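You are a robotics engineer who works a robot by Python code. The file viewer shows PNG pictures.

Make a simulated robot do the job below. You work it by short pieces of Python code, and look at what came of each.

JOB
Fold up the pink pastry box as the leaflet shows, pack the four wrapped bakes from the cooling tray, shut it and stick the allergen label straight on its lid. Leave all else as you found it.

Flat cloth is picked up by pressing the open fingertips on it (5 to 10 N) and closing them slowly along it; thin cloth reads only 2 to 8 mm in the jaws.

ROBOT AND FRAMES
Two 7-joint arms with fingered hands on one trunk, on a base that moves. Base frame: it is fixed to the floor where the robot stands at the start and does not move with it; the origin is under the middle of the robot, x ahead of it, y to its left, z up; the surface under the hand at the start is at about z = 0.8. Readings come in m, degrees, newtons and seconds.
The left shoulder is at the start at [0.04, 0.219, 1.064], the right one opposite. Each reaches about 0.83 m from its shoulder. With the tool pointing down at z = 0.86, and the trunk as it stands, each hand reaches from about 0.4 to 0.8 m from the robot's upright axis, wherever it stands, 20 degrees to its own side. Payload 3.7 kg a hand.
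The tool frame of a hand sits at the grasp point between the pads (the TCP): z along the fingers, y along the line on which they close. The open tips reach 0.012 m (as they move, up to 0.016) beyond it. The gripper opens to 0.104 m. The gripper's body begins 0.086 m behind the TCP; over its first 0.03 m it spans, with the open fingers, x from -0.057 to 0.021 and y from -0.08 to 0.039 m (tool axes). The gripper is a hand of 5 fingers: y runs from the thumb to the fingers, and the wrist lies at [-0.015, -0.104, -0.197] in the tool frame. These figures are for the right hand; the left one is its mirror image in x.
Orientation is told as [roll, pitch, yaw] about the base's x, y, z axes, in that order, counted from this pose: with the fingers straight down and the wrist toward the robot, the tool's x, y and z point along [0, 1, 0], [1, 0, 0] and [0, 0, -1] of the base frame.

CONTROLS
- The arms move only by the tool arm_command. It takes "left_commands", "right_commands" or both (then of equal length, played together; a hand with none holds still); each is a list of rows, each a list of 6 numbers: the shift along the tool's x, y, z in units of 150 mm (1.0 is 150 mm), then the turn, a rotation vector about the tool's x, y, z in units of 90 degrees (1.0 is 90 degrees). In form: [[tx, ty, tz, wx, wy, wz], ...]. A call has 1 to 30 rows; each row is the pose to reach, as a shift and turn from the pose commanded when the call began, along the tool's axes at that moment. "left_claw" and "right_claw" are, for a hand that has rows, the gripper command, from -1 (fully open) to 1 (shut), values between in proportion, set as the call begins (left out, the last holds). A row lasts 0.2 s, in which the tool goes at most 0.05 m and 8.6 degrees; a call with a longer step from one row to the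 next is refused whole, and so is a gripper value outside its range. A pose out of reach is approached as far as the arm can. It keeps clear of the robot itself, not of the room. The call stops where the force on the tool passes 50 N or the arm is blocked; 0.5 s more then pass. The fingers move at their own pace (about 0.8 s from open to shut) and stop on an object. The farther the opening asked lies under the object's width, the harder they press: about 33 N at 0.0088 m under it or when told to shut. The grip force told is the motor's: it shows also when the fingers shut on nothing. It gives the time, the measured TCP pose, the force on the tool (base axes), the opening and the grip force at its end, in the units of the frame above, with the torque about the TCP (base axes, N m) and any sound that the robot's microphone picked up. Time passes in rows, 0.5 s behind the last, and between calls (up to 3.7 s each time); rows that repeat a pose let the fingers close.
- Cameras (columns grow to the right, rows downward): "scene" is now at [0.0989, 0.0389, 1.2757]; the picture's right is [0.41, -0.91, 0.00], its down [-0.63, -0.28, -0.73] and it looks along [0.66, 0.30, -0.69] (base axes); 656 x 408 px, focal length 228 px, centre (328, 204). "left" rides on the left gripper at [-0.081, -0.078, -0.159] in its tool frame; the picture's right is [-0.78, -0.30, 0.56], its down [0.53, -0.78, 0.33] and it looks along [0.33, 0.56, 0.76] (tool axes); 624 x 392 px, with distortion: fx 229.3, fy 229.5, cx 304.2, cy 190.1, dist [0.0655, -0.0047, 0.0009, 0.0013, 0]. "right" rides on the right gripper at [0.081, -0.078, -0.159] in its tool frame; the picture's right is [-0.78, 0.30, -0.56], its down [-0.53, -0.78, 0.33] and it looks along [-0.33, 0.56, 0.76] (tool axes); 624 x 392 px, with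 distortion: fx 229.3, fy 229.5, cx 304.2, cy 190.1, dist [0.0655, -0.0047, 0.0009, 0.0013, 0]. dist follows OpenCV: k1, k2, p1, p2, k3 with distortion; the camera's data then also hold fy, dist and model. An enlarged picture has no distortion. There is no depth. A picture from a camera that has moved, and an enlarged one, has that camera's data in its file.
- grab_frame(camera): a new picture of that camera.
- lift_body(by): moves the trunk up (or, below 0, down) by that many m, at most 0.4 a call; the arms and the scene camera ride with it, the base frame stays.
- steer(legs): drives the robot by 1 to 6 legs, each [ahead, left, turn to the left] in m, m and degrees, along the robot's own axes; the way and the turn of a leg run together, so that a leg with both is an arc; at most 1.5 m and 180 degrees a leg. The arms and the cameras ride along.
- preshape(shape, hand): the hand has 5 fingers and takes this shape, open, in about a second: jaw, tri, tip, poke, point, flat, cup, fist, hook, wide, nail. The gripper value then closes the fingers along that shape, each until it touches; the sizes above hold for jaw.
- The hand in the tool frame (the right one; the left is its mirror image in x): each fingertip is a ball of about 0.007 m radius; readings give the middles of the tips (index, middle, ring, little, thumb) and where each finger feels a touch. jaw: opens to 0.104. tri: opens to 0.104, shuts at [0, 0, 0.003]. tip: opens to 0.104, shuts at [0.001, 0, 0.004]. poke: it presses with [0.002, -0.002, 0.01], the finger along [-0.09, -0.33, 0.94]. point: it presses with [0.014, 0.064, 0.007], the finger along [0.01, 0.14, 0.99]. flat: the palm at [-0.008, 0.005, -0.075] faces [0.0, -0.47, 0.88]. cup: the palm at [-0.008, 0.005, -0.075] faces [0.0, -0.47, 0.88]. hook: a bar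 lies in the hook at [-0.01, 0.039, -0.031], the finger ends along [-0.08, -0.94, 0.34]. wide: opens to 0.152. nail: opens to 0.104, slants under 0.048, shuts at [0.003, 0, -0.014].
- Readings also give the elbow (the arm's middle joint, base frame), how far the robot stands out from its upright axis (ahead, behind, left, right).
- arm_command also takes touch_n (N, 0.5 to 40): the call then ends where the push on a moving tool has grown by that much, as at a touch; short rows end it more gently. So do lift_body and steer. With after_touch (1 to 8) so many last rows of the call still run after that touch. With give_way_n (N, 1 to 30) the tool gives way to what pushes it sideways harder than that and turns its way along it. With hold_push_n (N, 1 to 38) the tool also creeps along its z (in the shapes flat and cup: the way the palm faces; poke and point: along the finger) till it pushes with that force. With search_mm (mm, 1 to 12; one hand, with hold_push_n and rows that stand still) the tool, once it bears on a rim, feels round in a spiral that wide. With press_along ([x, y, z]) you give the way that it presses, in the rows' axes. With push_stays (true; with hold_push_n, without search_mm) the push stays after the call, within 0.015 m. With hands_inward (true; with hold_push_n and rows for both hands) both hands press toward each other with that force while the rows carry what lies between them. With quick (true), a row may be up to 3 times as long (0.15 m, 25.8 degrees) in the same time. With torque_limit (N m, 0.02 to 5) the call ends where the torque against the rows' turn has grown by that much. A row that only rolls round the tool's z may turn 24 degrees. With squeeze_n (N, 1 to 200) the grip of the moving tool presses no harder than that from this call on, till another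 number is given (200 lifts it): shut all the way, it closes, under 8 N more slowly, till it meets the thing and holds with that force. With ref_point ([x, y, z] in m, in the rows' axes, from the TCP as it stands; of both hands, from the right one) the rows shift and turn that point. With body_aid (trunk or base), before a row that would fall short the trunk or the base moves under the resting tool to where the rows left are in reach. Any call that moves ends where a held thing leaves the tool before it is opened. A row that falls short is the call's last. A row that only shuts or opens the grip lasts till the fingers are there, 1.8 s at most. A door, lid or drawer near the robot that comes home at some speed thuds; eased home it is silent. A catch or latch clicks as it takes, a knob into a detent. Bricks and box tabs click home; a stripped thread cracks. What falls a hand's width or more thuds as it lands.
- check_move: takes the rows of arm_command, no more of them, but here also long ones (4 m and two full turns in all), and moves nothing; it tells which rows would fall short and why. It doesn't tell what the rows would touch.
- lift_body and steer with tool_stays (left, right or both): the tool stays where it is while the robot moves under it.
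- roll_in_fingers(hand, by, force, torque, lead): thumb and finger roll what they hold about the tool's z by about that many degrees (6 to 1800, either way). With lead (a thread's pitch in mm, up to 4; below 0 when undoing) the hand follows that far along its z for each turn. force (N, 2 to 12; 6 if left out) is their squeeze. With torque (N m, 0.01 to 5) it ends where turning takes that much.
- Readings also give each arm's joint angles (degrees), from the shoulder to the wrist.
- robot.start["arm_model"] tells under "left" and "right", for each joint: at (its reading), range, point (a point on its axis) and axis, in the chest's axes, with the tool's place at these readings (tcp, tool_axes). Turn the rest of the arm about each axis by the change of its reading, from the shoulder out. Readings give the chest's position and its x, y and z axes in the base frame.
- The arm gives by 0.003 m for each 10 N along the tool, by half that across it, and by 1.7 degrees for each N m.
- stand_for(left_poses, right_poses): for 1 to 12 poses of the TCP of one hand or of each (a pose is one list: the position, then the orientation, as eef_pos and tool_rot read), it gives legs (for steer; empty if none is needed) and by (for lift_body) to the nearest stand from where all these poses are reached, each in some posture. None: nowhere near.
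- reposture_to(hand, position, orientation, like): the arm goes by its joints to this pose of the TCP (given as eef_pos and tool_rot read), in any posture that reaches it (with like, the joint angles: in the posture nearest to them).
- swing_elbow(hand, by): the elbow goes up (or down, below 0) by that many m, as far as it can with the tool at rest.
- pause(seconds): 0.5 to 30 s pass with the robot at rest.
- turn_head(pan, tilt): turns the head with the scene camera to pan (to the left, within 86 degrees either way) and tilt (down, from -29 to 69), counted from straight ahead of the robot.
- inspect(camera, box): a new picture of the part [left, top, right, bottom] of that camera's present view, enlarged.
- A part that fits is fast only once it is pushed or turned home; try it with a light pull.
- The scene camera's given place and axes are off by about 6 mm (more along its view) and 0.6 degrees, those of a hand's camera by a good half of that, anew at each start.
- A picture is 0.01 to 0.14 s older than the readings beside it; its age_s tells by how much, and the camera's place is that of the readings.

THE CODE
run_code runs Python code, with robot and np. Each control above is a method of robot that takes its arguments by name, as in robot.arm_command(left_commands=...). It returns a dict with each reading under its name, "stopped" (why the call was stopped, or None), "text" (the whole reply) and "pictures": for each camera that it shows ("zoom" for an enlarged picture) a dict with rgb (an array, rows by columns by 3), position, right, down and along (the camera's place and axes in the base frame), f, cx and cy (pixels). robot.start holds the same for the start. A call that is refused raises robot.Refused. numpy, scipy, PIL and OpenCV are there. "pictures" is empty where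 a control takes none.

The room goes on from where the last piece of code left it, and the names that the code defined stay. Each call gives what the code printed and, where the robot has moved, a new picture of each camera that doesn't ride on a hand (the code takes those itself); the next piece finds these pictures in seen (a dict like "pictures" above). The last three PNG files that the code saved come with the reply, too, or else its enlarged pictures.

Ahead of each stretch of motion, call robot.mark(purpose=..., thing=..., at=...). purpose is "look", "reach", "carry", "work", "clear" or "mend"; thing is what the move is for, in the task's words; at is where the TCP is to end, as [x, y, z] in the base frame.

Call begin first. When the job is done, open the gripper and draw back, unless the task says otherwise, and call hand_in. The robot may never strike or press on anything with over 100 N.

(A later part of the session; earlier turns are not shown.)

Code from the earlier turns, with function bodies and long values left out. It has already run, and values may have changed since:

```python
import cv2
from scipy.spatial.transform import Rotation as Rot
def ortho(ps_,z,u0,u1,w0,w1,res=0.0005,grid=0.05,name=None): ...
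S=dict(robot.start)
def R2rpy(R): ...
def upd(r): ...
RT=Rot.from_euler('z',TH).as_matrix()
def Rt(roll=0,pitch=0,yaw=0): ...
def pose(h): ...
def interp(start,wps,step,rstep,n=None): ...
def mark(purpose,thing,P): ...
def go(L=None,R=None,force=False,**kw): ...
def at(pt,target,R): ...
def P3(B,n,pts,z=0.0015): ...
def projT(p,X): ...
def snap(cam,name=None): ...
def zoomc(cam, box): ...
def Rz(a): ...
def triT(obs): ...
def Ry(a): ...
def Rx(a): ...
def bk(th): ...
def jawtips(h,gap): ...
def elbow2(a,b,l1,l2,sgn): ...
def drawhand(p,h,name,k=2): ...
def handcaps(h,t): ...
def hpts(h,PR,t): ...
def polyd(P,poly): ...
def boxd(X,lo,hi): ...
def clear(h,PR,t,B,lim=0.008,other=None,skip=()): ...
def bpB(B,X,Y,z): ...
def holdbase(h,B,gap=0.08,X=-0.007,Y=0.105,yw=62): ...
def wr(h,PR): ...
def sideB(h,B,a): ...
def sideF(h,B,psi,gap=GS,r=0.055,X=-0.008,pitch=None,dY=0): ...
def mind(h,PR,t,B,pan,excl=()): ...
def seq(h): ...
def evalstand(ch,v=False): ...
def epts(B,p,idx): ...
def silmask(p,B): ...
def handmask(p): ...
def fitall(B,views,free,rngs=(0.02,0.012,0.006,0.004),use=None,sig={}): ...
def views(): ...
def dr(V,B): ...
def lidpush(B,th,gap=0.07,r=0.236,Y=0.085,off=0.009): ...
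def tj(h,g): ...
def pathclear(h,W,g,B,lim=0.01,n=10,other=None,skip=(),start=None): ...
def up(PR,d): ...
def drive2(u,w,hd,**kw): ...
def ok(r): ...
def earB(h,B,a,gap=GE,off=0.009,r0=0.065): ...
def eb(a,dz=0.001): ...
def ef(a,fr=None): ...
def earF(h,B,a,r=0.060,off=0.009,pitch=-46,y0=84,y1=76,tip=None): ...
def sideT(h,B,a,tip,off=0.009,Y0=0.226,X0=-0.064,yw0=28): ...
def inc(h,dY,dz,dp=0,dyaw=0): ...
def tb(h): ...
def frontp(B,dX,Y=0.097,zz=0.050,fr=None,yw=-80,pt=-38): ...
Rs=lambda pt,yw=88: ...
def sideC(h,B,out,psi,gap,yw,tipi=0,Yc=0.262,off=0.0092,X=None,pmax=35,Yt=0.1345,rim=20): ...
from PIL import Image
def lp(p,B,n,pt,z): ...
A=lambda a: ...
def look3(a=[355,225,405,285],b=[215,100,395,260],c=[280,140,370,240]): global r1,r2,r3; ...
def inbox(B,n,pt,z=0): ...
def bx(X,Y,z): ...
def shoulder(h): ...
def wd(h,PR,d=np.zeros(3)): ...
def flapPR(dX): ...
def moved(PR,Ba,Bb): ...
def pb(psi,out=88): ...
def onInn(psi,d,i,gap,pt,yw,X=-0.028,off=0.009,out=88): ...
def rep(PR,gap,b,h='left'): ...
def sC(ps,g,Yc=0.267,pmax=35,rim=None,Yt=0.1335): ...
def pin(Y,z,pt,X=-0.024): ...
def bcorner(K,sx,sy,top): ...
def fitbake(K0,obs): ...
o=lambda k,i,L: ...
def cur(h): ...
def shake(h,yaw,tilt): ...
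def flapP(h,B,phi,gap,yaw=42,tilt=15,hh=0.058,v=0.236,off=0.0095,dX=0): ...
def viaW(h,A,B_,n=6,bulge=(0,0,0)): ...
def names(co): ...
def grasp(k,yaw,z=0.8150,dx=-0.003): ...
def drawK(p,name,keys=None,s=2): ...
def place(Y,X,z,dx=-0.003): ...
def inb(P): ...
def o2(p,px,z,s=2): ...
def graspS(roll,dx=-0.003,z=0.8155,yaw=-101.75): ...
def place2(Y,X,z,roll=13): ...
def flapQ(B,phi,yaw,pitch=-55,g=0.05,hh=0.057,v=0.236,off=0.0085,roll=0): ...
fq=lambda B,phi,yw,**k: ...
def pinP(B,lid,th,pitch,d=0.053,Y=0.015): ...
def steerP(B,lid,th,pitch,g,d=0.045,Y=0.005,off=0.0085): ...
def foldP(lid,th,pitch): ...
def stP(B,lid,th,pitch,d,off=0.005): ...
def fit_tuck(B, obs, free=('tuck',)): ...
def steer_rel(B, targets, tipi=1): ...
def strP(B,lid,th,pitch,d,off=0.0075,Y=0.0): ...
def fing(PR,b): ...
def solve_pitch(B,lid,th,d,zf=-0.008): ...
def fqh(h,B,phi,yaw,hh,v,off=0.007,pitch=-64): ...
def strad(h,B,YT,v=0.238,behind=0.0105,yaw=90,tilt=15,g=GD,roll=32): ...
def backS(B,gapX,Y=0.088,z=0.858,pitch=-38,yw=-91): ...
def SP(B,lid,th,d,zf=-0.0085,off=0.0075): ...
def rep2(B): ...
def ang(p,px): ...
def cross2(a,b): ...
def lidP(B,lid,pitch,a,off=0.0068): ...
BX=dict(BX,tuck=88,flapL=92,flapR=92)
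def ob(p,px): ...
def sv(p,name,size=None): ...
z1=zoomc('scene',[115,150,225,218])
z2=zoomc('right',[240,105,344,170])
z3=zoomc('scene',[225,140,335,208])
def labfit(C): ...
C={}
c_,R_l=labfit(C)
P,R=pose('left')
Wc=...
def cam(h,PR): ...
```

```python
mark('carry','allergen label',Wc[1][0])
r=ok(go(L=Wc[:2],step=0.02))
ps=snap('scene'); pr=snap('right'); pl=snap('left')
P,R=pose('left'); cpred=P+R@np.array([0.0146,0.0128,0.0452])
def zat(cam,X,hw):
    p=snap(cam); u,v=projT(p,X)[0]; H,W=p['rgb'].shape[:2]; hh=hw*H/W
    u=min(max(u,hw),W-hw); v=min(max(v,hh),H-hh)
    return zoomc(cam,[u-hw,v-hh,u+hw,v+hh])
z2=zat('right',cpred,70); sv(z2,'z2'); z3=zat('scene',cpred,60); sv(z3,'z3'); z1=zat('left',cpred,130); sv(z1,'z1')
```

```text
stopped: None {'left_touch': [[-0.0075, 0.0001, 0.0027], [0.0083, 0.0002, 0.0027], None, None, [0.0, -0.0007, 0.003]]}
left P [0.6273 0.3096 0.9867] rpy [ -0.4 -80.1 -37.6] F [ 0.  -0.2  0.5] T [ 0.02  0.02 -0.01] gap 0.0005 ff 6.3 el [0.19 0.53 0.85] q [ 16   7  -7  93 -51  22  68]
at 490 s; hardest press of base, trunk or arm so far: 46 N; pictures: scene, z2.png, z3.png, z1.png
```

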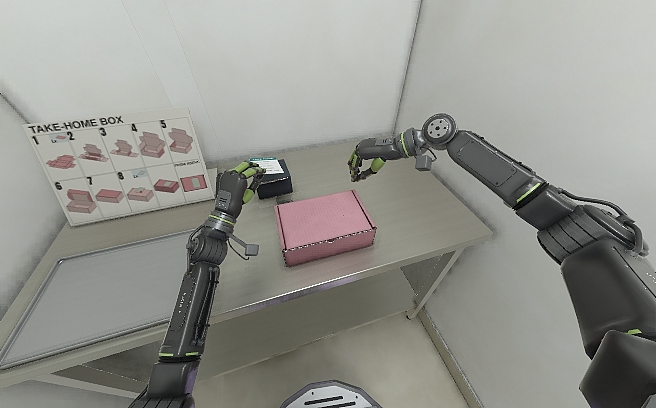

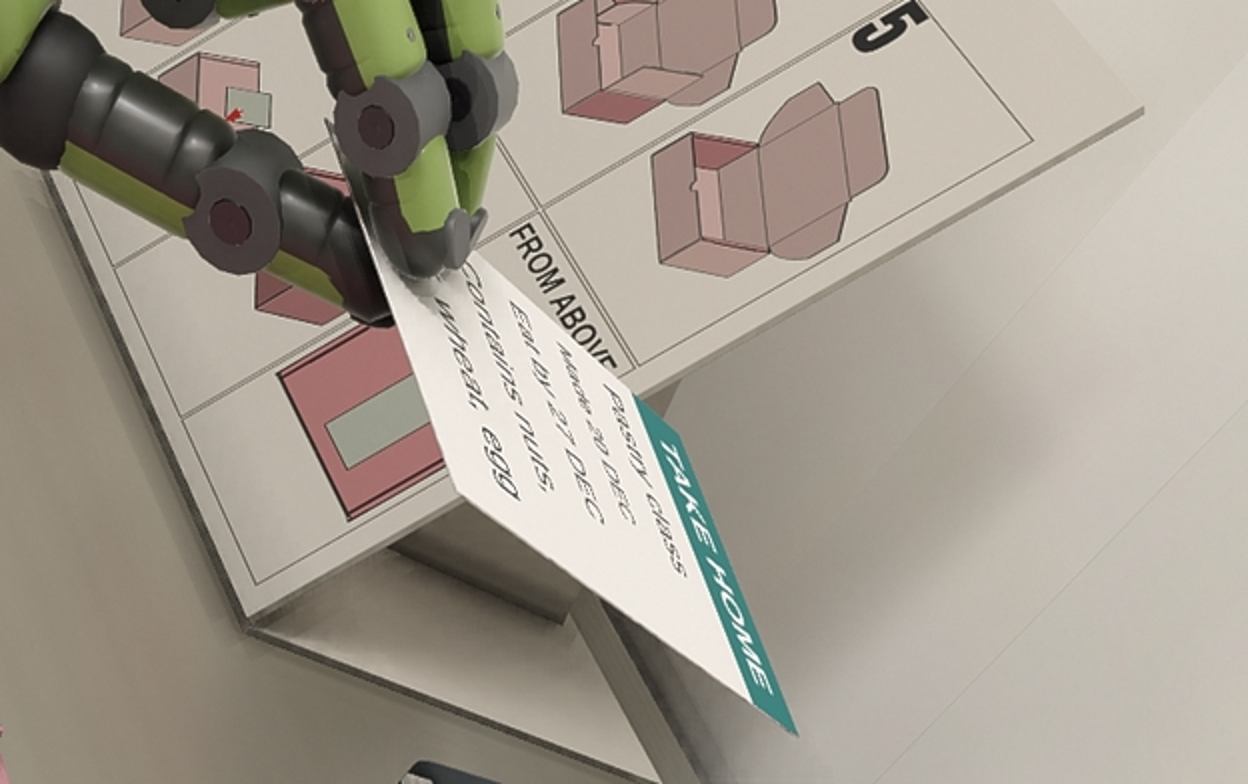

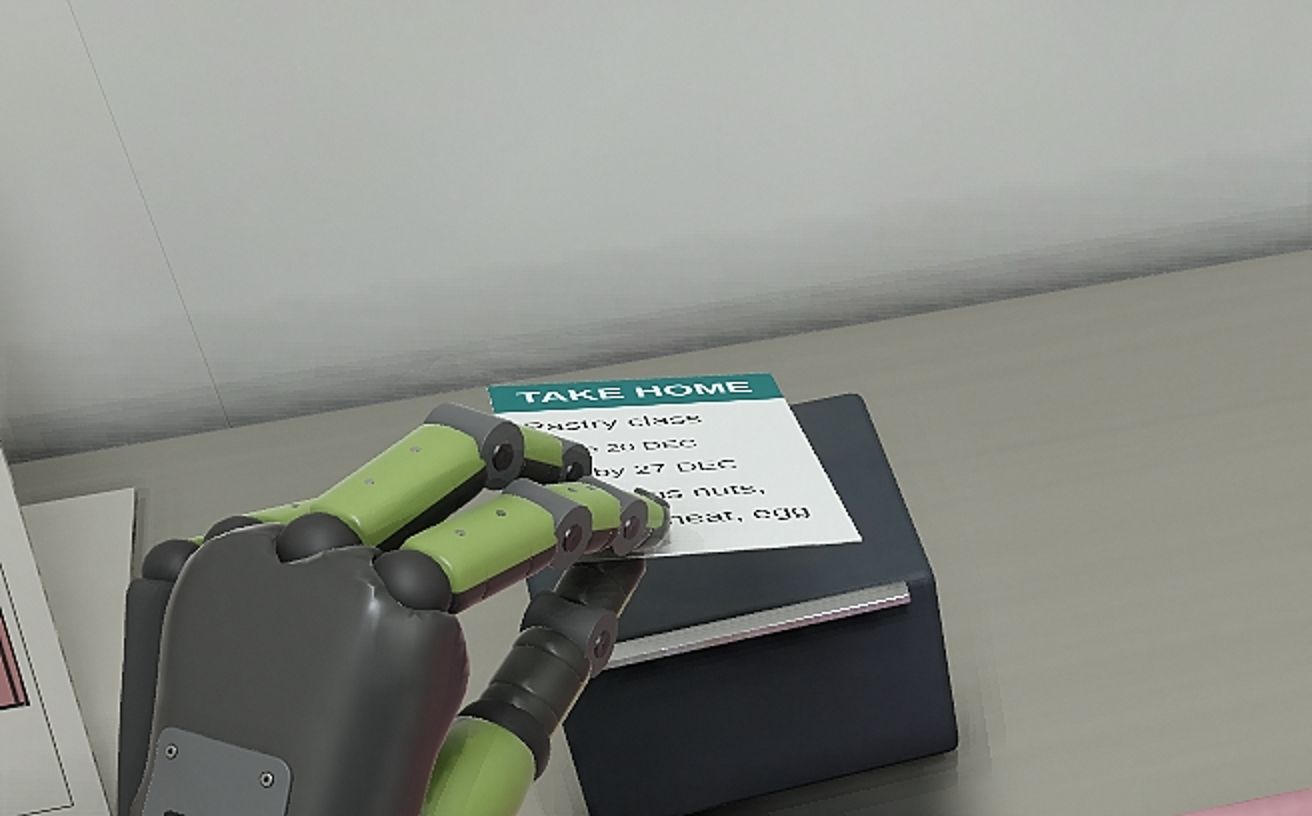

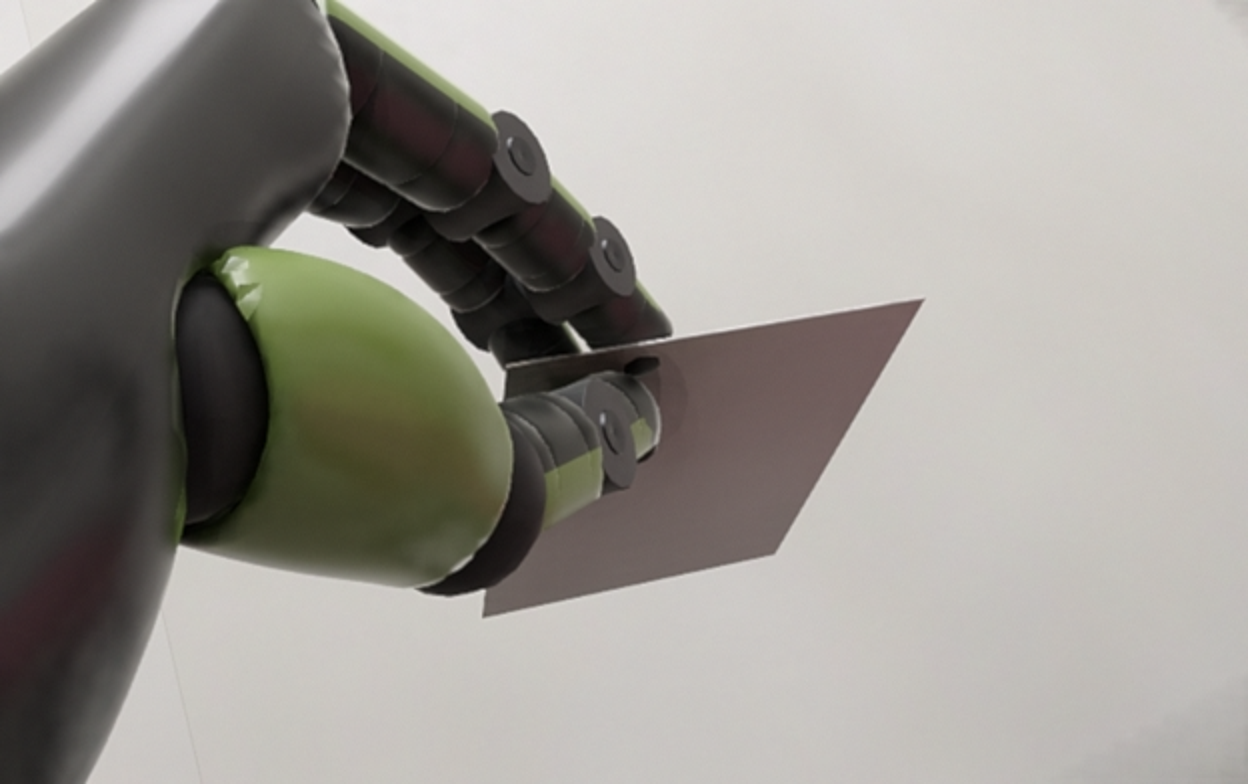

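```python
C={}
D={'NL':[(z2,(327,117)),(z1,(506,365))],'NR':[(z2,(456,489)),(z3,(861,541)),(z1,(925,298))],'FR':[(z2,(799,738)),(z3,(770,373)),(z1,(775,554))],'FL':[(z2,(679,436)),(z3,(487,385)),(z1,(482,618))]}
for k,v in D.items():
    C[k],e=triT([ob(*a) for a in v]); print(k,C[k],e)
c_,R_l=labfit(C); P,R=pose('left')
print(c_, Rot.from_matrix(R_l).as_euler('ZYX',degrees=True))
LTc,LTR=R.T@(c_-P),R.T@R_l
print('in tool', LTc, np.round(LTR,3))
zb=zoomc('scene',[255,175,395,275]); print(zb['rgb'].shape)
zb=zoomc('scene',[250,180,400,273]); sv(zb,'zb')
ortho([zb],0.879,0.42,0.64,0.02,0.32,0.0003,0.05,'o1.png')
ortho([pr],0.879,0.42,0.64,0.02,0.32,0.0003,0.05,'o2.png')
```

```text
NL [0.6171 0.3239 0.9915] [0.0016 0.0016]
NR [0.6219 0.2502 0.9782] [0.0017 0.0006 0.0021]
FR [0.7335 0.2606 0.9586] [0.0021 0.0008 0.0025]
FL [0.7292 0.3352 0.9717] [0.0016 0.0008 0.0023]
[0.6755 0.2925 0.975 ] [ 5.4699  9.9532 10.2583]
in tool [ 0.0162 -0.0032  0.0498] [[ 0.678  0.735 -0.013]
 [-0.047  0.061  0.997]
 [ 0.734 -0.675  0.076]]
(408, 656, 3)
at 490 s; hardest press of base, trunk or arm so far: 46 N; pictures: zb.png, o1.png, o2.png
```

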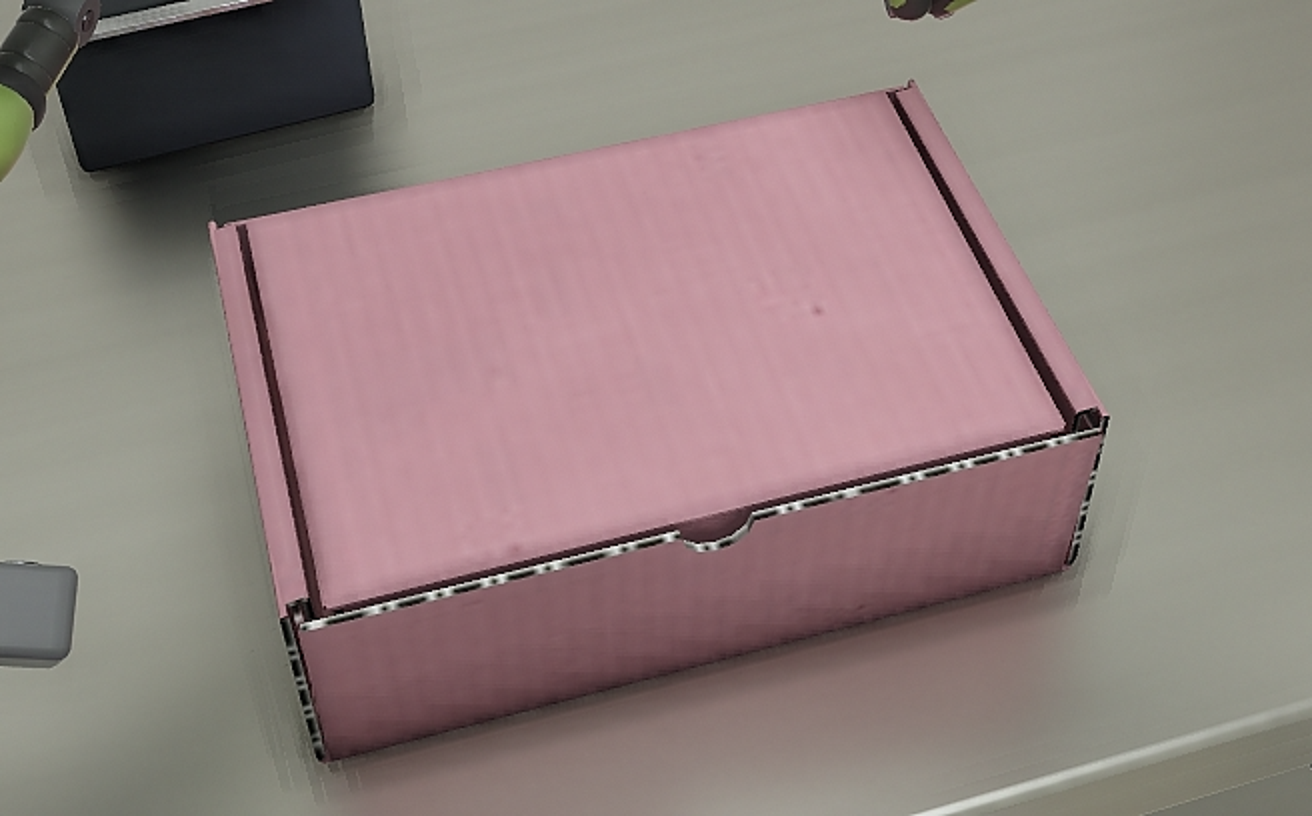

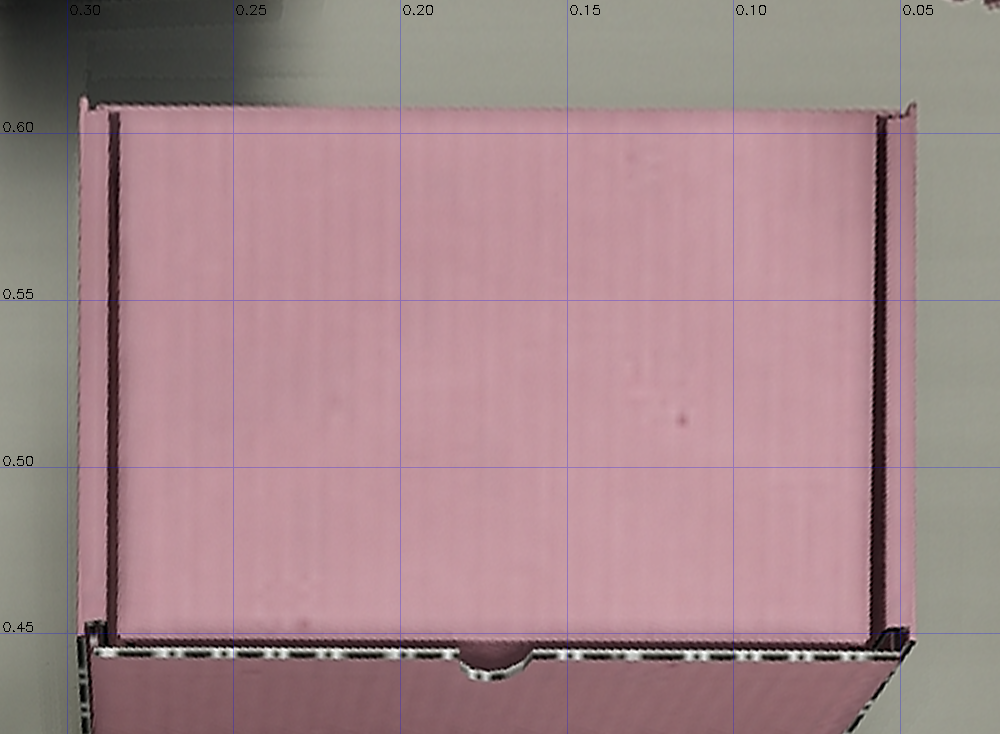

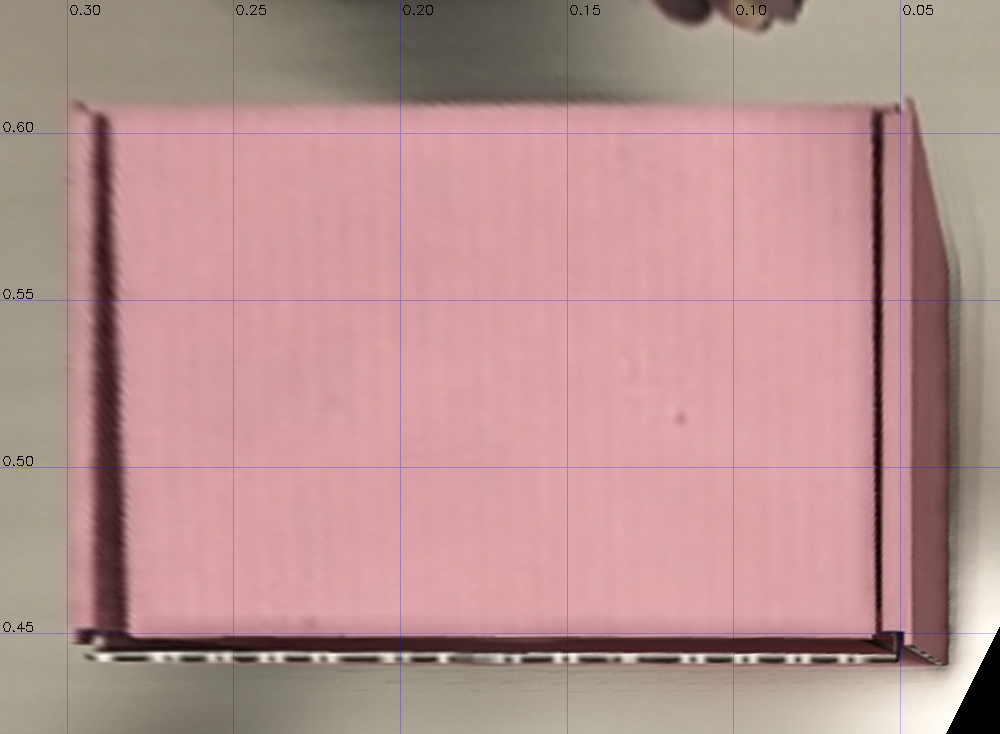

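```python
BX.update(u=0.5275,w=0.1715,yaw=-0.3)
LIDZ=0.879
FE=bpB(BX,0.0005+0.05625,-0.021,LIDZ)   # middle of the label's far edge
def place(tilt,dz=0,roll=0):
    Rl=Rz(BX['yaw'])@Ry(tilt)@Rx(roll); Rt_=Rl@LTR.T
    c=FE+[0,0,dz]-Rl@np.array([0.05625,0,0]); return (c-Rt_@LTc,Rt_)
tl=np.array(S['left_fingertips'])
for t in (15,17,19,21):
    PR=place(t); print(t,np.round(PR[0],4),np.round(R2rpy(PR[1]),1),wr('left',PR),cam('left',PR),wd('left',PR),clear('left',PR,tl,BX,0.02,skip=('label',)))
print(BX)
print(P3(BX,'lid',(0,0)))
go(L=Wc[2:3]+[place(18,0.06),place(18,0.02),place(18)],check=True,step=0.025)
```

```text
15 [0.4838 0.1726 0.9055] [-58.2 -77.2  15.7] [0.329 0.311 0.824] [0.299 0.217 0.863] 0.448 thenar/front:-9 thumb1/front:-8 thumb1/lid:-4 thumb1/tuck:-4 thenar/lid:0 thumb2/lid:0 thenar/tuck:0
17 [0.4848 0.1726 0.909 ] [-56.  -75.3  13.6] [0.327 0.311 0.833] [0.298 0.217 0.873] 0.441 thenar/front:-6 thumb1/front:-3 thumb1/lid:0 thumb1/tuck:0 thenar/lid:2 thenar/tuck:2 thumb2/lid:4
19 [0.4859 0.1726 0.9125] [-54.3 -73.3  12. ] [0.325 0.311 0.842] [0.298 0.217 0.883] 0.434 thenar/front:-2 thumb1/front:2 thenar/lid:5 thumb1/lid:5 thenar/tuck:5 thumb1/tuck:5 thumb2/lid:8
21 [0.4871 0.1726 0.9159] [-53.  -71.4  10.7] [0.324 0.311 0.851] [0.299 0.217 0.893] 0.427 thenar/front:2 thumb1/front:7 thenar/lid:9 thumb1/lid:9 thenar/tuck:9 thumb1/tuck:9 thumb2/lid:12
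{'u': 0.5275, 'w': 0.1715, 'yaw': -0.3, 'front': 87.3, 'back': 87.64673207274733, 'lid': 93.02988468507043, 'flapL': 92, 'earBL': 90, 'earFL': 90, 'earBR': 90, 'earFR': 90, 'outR': 90, 'rimR': 90, 'innR': 90, 'tuck': 88, 'flapR': 92, 'z': 0.8015, 'roll': 0, 'outL': 90, 'pitch': 0, 'rimL': 90, 'innL': 90}
[[0.7662 0.1703 0.8783]]
12 every row is in reach
left fingertips at the last pose, as now bent (base frame): [[0.414, 0.304, 0.915], [0.42, 0.319, 0.911], [0.362, 0.362, 0.908], [0.362, 0.375, 0.905], [0.412, 0.31, 0.902]]
at 490 s; hardest press of base, trunk or arm so far: 46 N; pictures: scene
```

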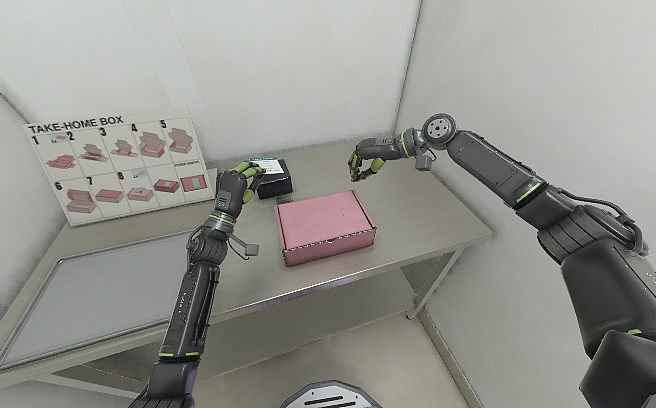

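```python
def drawhand(p,h,name,t=None,PR=None):
    PR=PR or pose(h); t=np.array(S[h+'_fingertips']) if t is None else t
    H,W=p['rgb'].shape[:2]; s=2*(624 if W==624 else 656)/W
    im=np.array(Image.fromarray(p['rgb']).resize((int(W*s),int(H*s)),Image.BICUBIC))
    for n,a,b,r in handcaps(h,t):
        if not n.startswith('th'): continue
        for q in (a,b):
            X=PR[0]+PR[1]@q; uv=projT(p,X)[0]; d=(RT@X-p['position'])@p['along']
            cv2.circle(im,(int(uv[0]*s),int(uv[1]*s)),int(r*p['f']/d*s),(255,0,0),1)
    Image.fromarray(im).save(name)
zz=zat('right',pose('left')[0]+[-0.03,0.02,-0.02],70); drawhand(zz,'left','h1.png')
def labpts(PR,n=7):
    g=np.array([[x,y,0] for x in np.linspace(-0.05625,0.05625,n) for y in np.linspace(-0.038,0.038,n)])
    return PR[0]+(LTc+g@LTR.T)@PR[1].T
Wp=[(np.array([0.53,0.28,0.99]),Rt(0,-78,-40)),up(place(22,0.05),[-0.004,0.035,0]),place(22,0.012)]
RH=(np.array([0.60,0.085,0.955]),Rt(0,-20,55))
n=14
for a,b in zip(interp(cur('left'),Wp,0.025,7.5,n),interp(cur('right'),[RH],0.025,7.5,n)):
    N2,X2,r2=hpts('right',b,tj('right',0)); L_=labpts(a)
    print(np.round(a[0],3),round((np.linalg.norm(L_[:,None]-X2,axis=2)-r2).min(),3),round(L_[:,2].min(),3),clear('left',a,tl,BX,0.02,skip=('label',),other=('right',b,tj('right',0))))
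```

```text
[0.611 0.305 0.987] 0.145 0.958 
[0.594 0.3   0.988] 0.136 0.958 
[0.578 0.294 0.988] 0.129 0.958 
[0.561 0.289 0.989] 0.125 0.958 
[0.545 0.284 0.99 ] 0.12 0.958 
[0.529 0.278 0.989] 0.114 0.957 
[0.52  0.264 0.985] 0.101 0.951 
[0.511 0.25  0.981] 0.088 0.946 
[0.502 0.236 0.976] 0.078 0.94 
[0.493 0.222 0.972] 0.068 0.934 
[0.484 0.208 0.968] 0.056 0.929 
[0.485 0.196 0.955] 0.052 0.916 
[0.486 0.184 0.942] 0.053 0.904 
[0.488 0.173 0.93 ] 0.059 0.891 thenar/front:16
at 490 s; hardest press of base, trunk or arm so far: 46 N; pictures: h1.png
```

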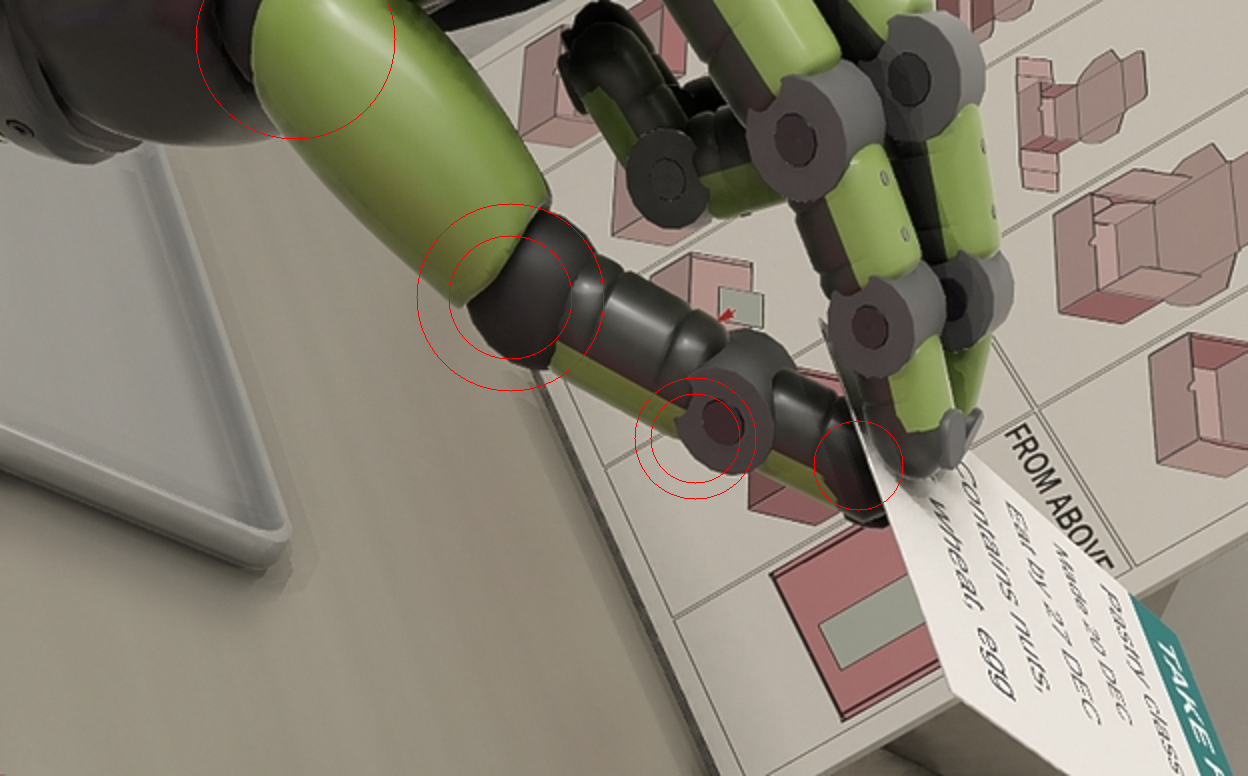

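```python
mark('reach','allergen label',RH[0])
upd(robot.preshape(shape='poke',hand='right')); print(np.round(S['right_fingertips'],4))
Wp=[(np.array([0.53,0.28,0.99]),Rt(0,-78,-40)),up(place(20,0.05),[-0.004,0.035,0]),place(20,0.012)]
r=go(L=Wp,R=[RH],step=0.025,check=True)
if 'every row' in r['text']:
    mark('carry','allergen label',Wp[-1][0])
    ok(go(L=Wp,R=[RH],step=0.025))
    cpred=pose('left')[0]+pose('left')[1]@LTc
    z2=zat('right',cpred,170); sv(z2,'z2'); z3=zoomc('scene',[250,180,400,273]); sv(z3,'z3'); z1=zat('left',cpred,170); sv(z1,'z1')
```

```text
[[ 0.0016  0.004   0.0044]
 [-0.0089 -0.0033 -0.0446]
 [-0.0255 -0.0076 -0.0501]
 [-0.0395 -0.009  -0.0553]
 [ 0.0131  0.0008 -0.0393]]
10 every row is in reach
left fingertips at the last pose, as now bent (base frame): [[0.415, 0.304, 0.931], [0.421, 0.319, 0.927], [0.363, 0.362, 0.925], [0.363, 0.375, 0.922], [0.413, 0.31, 0.918]]
right fingertips at the last pose, as now bent (base frame): [[0.547, 0.268, 0.953], [0.55, 0.243, 0.997], [0.564, 0.232, 1.0], [0.576, 0.225, 1.004], [0.531, 0.255, 0.993]]
stopped: None {'left_touch': [[-0.0077, 0.0, 0.0035], [0.0097, 0.001, 0.0023], None, None, [0.0, -0.0005, 0.0033]]}
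left P [0.487  0.1705 0.9241] rpy [-54.  -72.   11.7] F [0.3 0.5 0.6] T [ 0.02 -0.03  0.01] gap 0.0013 ff 5.7 el [0.16 0.55 0.84] q [  9  12 -46  99  63  28 -38]
right P [0.5998 0.0868 0.9549] rpy [  0.2 -19.8  55.1] F [-0.1 -0.3 -0.4] T [ 0.02 -0.01  0.02] gap 0.0 ff 0.0 el [ 0.23 -0.13  1.06] q [ 69  36 -58  70 104 -57 -45]
at 497 s; hardest press of base, trunk or arm so far: 46 N; pictures: scene, z2.png, z3.png, z1.png
```

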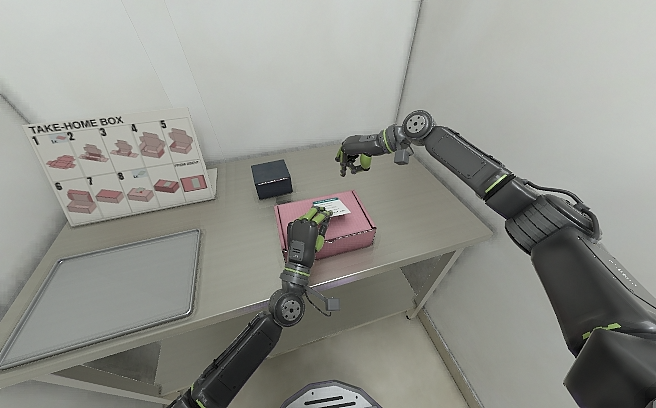

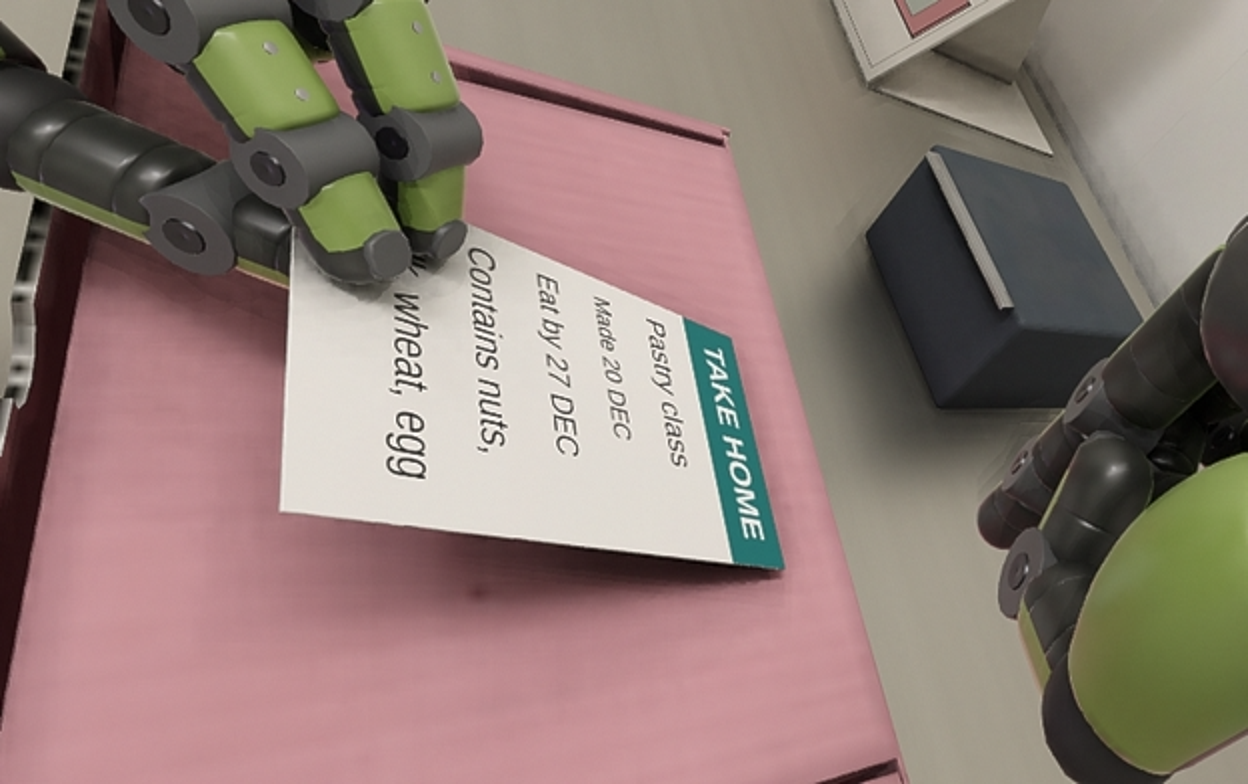

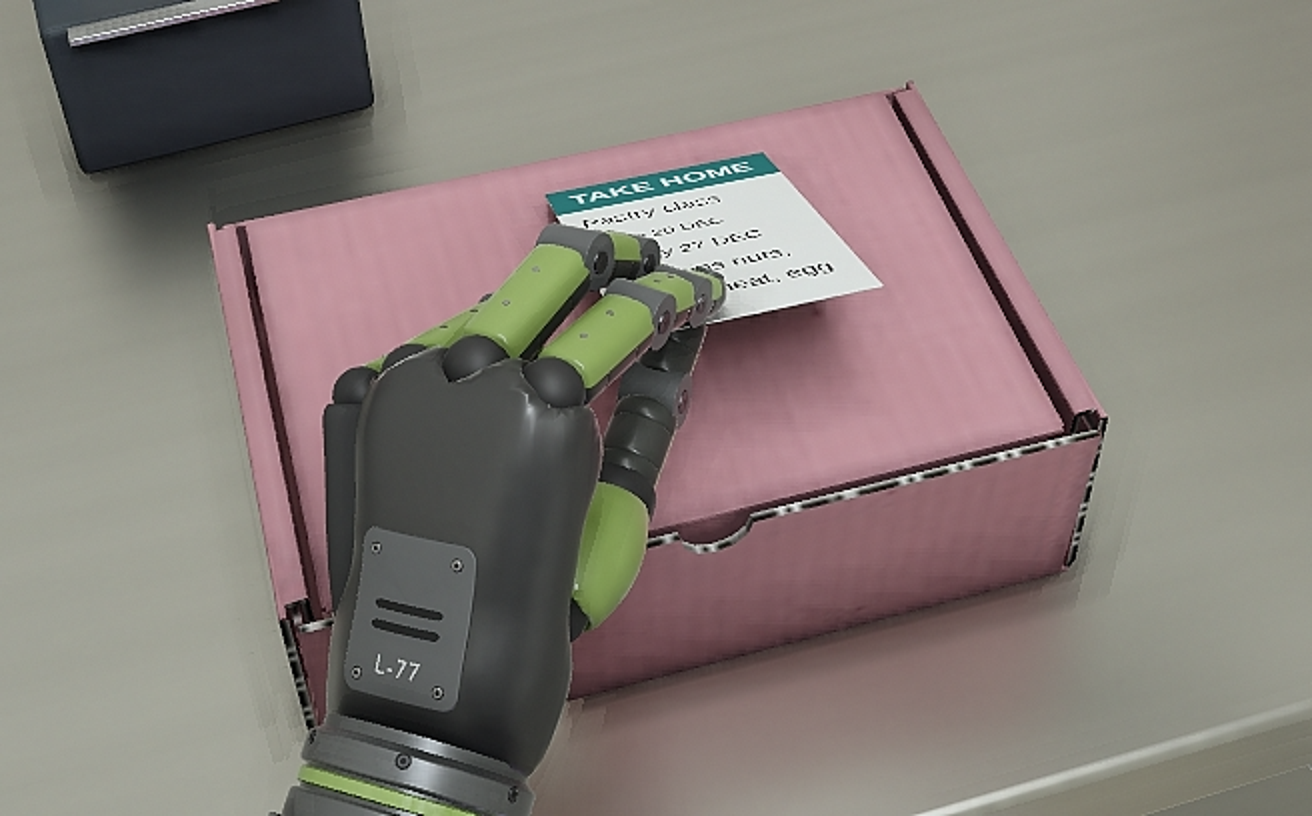

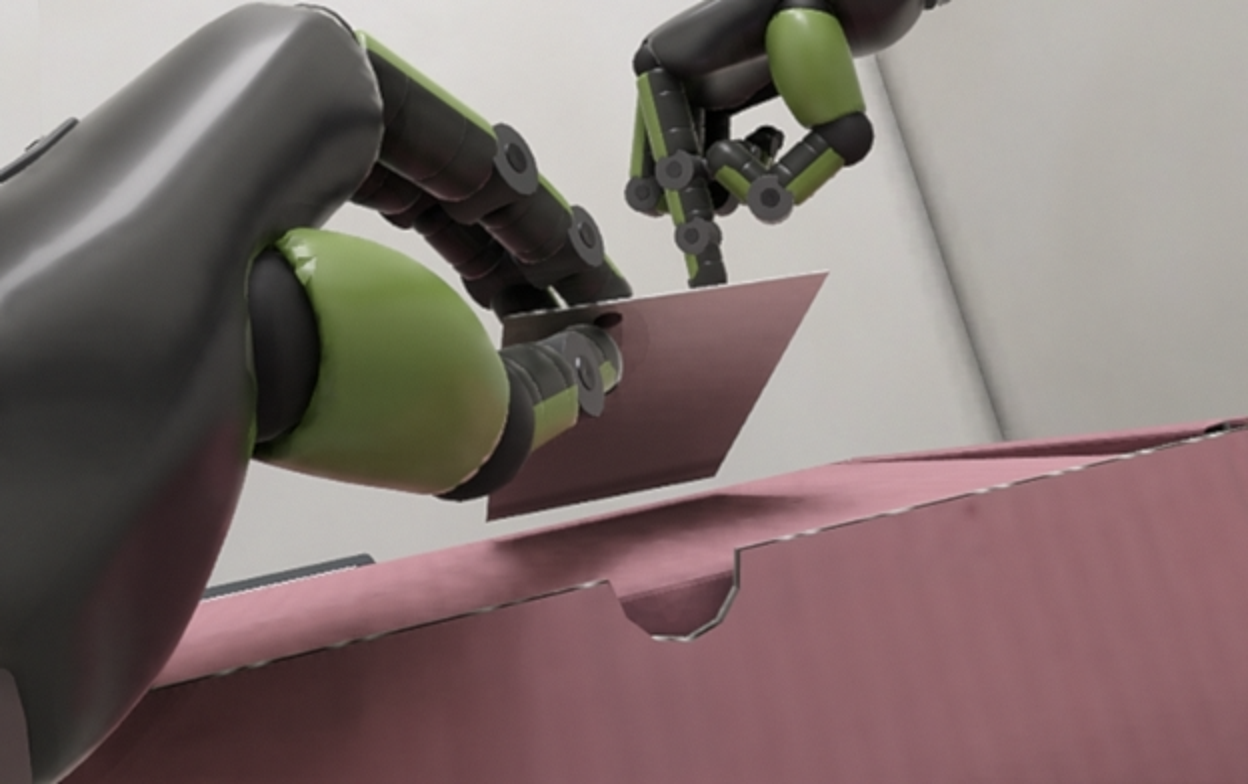

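```python
C={}
D={'NR':[(z2,(280,511)),(z3,(883,286)),(z1,(829,271))],'FR':[(z2,(784,571)),(z3,(763,152)),(z1,(717,475))],'FL':[(z2,(730,337)),(z3,(546,194)),(z1,(486,521))]}
for k,v in D.items():
    C[k],e=triT([ob(*a) for a in v]); print(k,C[k],e, triT([ob(*a) for a in v[:2]]))
c_,R_l=labfit(C); P,R=pose('left')
print(c_, Rot.from_matrix(R_l).as_euler('ZYX',degrees=True))
print('in tool', R.T@(c_-P), np.round(R.T@R_l,3))
print('spot',triT([ob(z2,(479,592)),ob(z3,(817,311))]))
print('far-left slot end',triT([ob(z2,(723,145)),ob(z3,(246,226))]))
print('far-right slot end',triT([ob(z2,(893,760)),ob(z3,(887,94))]))
print('want FL,FR',bpB(BX,0.0567,0.017,0.879),bpB(BX,0.0567,-0.059,0.879))
print(pose('left')[0]-place(20,0.012)[0])
```

```text
NR [0.477  0.1111 0.9264] [0.0011 0.0013 0.0013] (array([0.476 , 0.1104, 0.9283]), array([0.0004, 0.0004]))
FR [0.5834 0.1104 0.8841] [0.0005 0.0007 0.0005] (array([0.5825, 0.1103, 0.8855]), array([0.0003, 0.0003]))
FL [0.5835 0.187  0.8856] [0.0009 0.0012 0.0009] (array([0.5821, 0.1864, 0.8878]), array([0.0002, 0.0002]))
[0.5307 0.1489 0.9058] [-0.2968 21.6726  1.0018]
in tool [ 0.0165 -0.0055  0.049 ] [[ 0.678  0.735 -0.012]
 [-0.07   0.082  0.994]
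 [ 0.732 -0.673  0.107]]
spot (array([0.5136, 0.1151, 0.8794]), array([0.0003, 0.0003]))
far-left slot end (array([0.6029, 0.2838, 0.8813]), array([0.0004, 0.0004]))
far-right slot end (array([0.6028, 0.0572, 0.8809]), array([0.0001, 0.0001]))
want FL,FR [0.5843 0.1882 0.879 ] [0.5839 0.1122 0.879 ]
[ 0.0005 -0.0021 -0.0021]
at 497 s; hardest press of base, trunk or arm so far: 46 N; pictures: none, as the robot has not moved
```

```python
PK=np.array([0.0016,0.004,0.0044])
RP=Rt(0,-20,55)
def pk(u,w,z): return at(PK,[u,w,z],RP)   # centre of the poking tip
P,R=cur('left'); fe=np.array([0.583,0.1485,0.886]); dR=Rx(-1.0)
LP=(fe+dR@(P-fe)+[0.0005,0.0005,-0.0062],dR@R)
print(LP[0],clear('left',LP,tl,BX,0.02,skip=('label',)))
WR=[pk(0.592,0.125,0.93),pk(0.577,0.149,0.903)]
r=go(L=[LP],R=WR,step=0.02,check=True)
tr=np.array(S['right_fingertips'])
print(clear('right',pk(0.577,0.149,0.889),tr,BX,0.04,other=('left',LP,tl),skip=('label',)))
if 'every row' in r['text']:
    mark('carry','allergen label',LP[0])
    ok(go(L=[LP],R=WR,step=0.015))
    cpred=np.array([0.55,0.149,0.895])
    z2=zat('right',cpred,190); sv(z2,'z2'); z3=zoomc('scene',[280,180,380,242]); sv(z3,'z3'); z1=zat('left',cpred,110); sv(z1,'z1')
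```

```text
[0.4875 0.1716 0.9175] thenar/front:3 thumb1/front:7 thenar/lid:9 thenar/tuck:9 thumb1/lid:10 thumb1/tuck:10 thumb2/lid:13
4 every row is in reach
left fingertips at the last pose, as now bent (base frame): [[0.415, 0.305, 0.924], [0.421, 0.321, 0.92], [0.364, 0.363, 0.918], [0.363, 0.376, 0.914], [0.413, 0.311, 0.911]]
right fingertips at the last pose, as now bent (base frame): [[0.505, 0.311, 0.903], [0.51, 0.288, 0.949], [0.523, 0.278, 0.956], [0.533, 0.271, 0.962], [0.496, 0.295, 0.944]]
index2/lid:3 thumb1/lid:14 thumb2/lid:17 index2/back:30 thenar/lid:36 ring1/lid:36 ring1/back:37
stopped: None {'left_touch': [[-0.0088, 0.0003, 0.0024], [0.0092, 0.0005, 0.004], None, None, [-0.0003, 0.0005, 0.002]]}
left P [0.4888 0.1748 0.9174] rpy [-56.  -72.1  13.5] F [ 0.4 -0.2 -0.2] T [ 0.02 -0.01  0.03] gap 0.0013 ff 6.0 el [0.17 0.56 0.84] q [ 11  13 -48  98  62  32 -36]
right P [0.5752 0.1445 0.9068] rpy [ -0.  -19.7  54.5] F [ 0.5  0.7 -0.7] T [0.02 0.02 0.01] gap 0.0 ff 0.0 el [ 0.23 -0.13  1.04] q [ 64  36 -64  81  97 -46 -36]
at 498 s; hardest press of base, trunk or arm so far: 46 N; pictures: scene, z2.png, z3.png, z1.png
```

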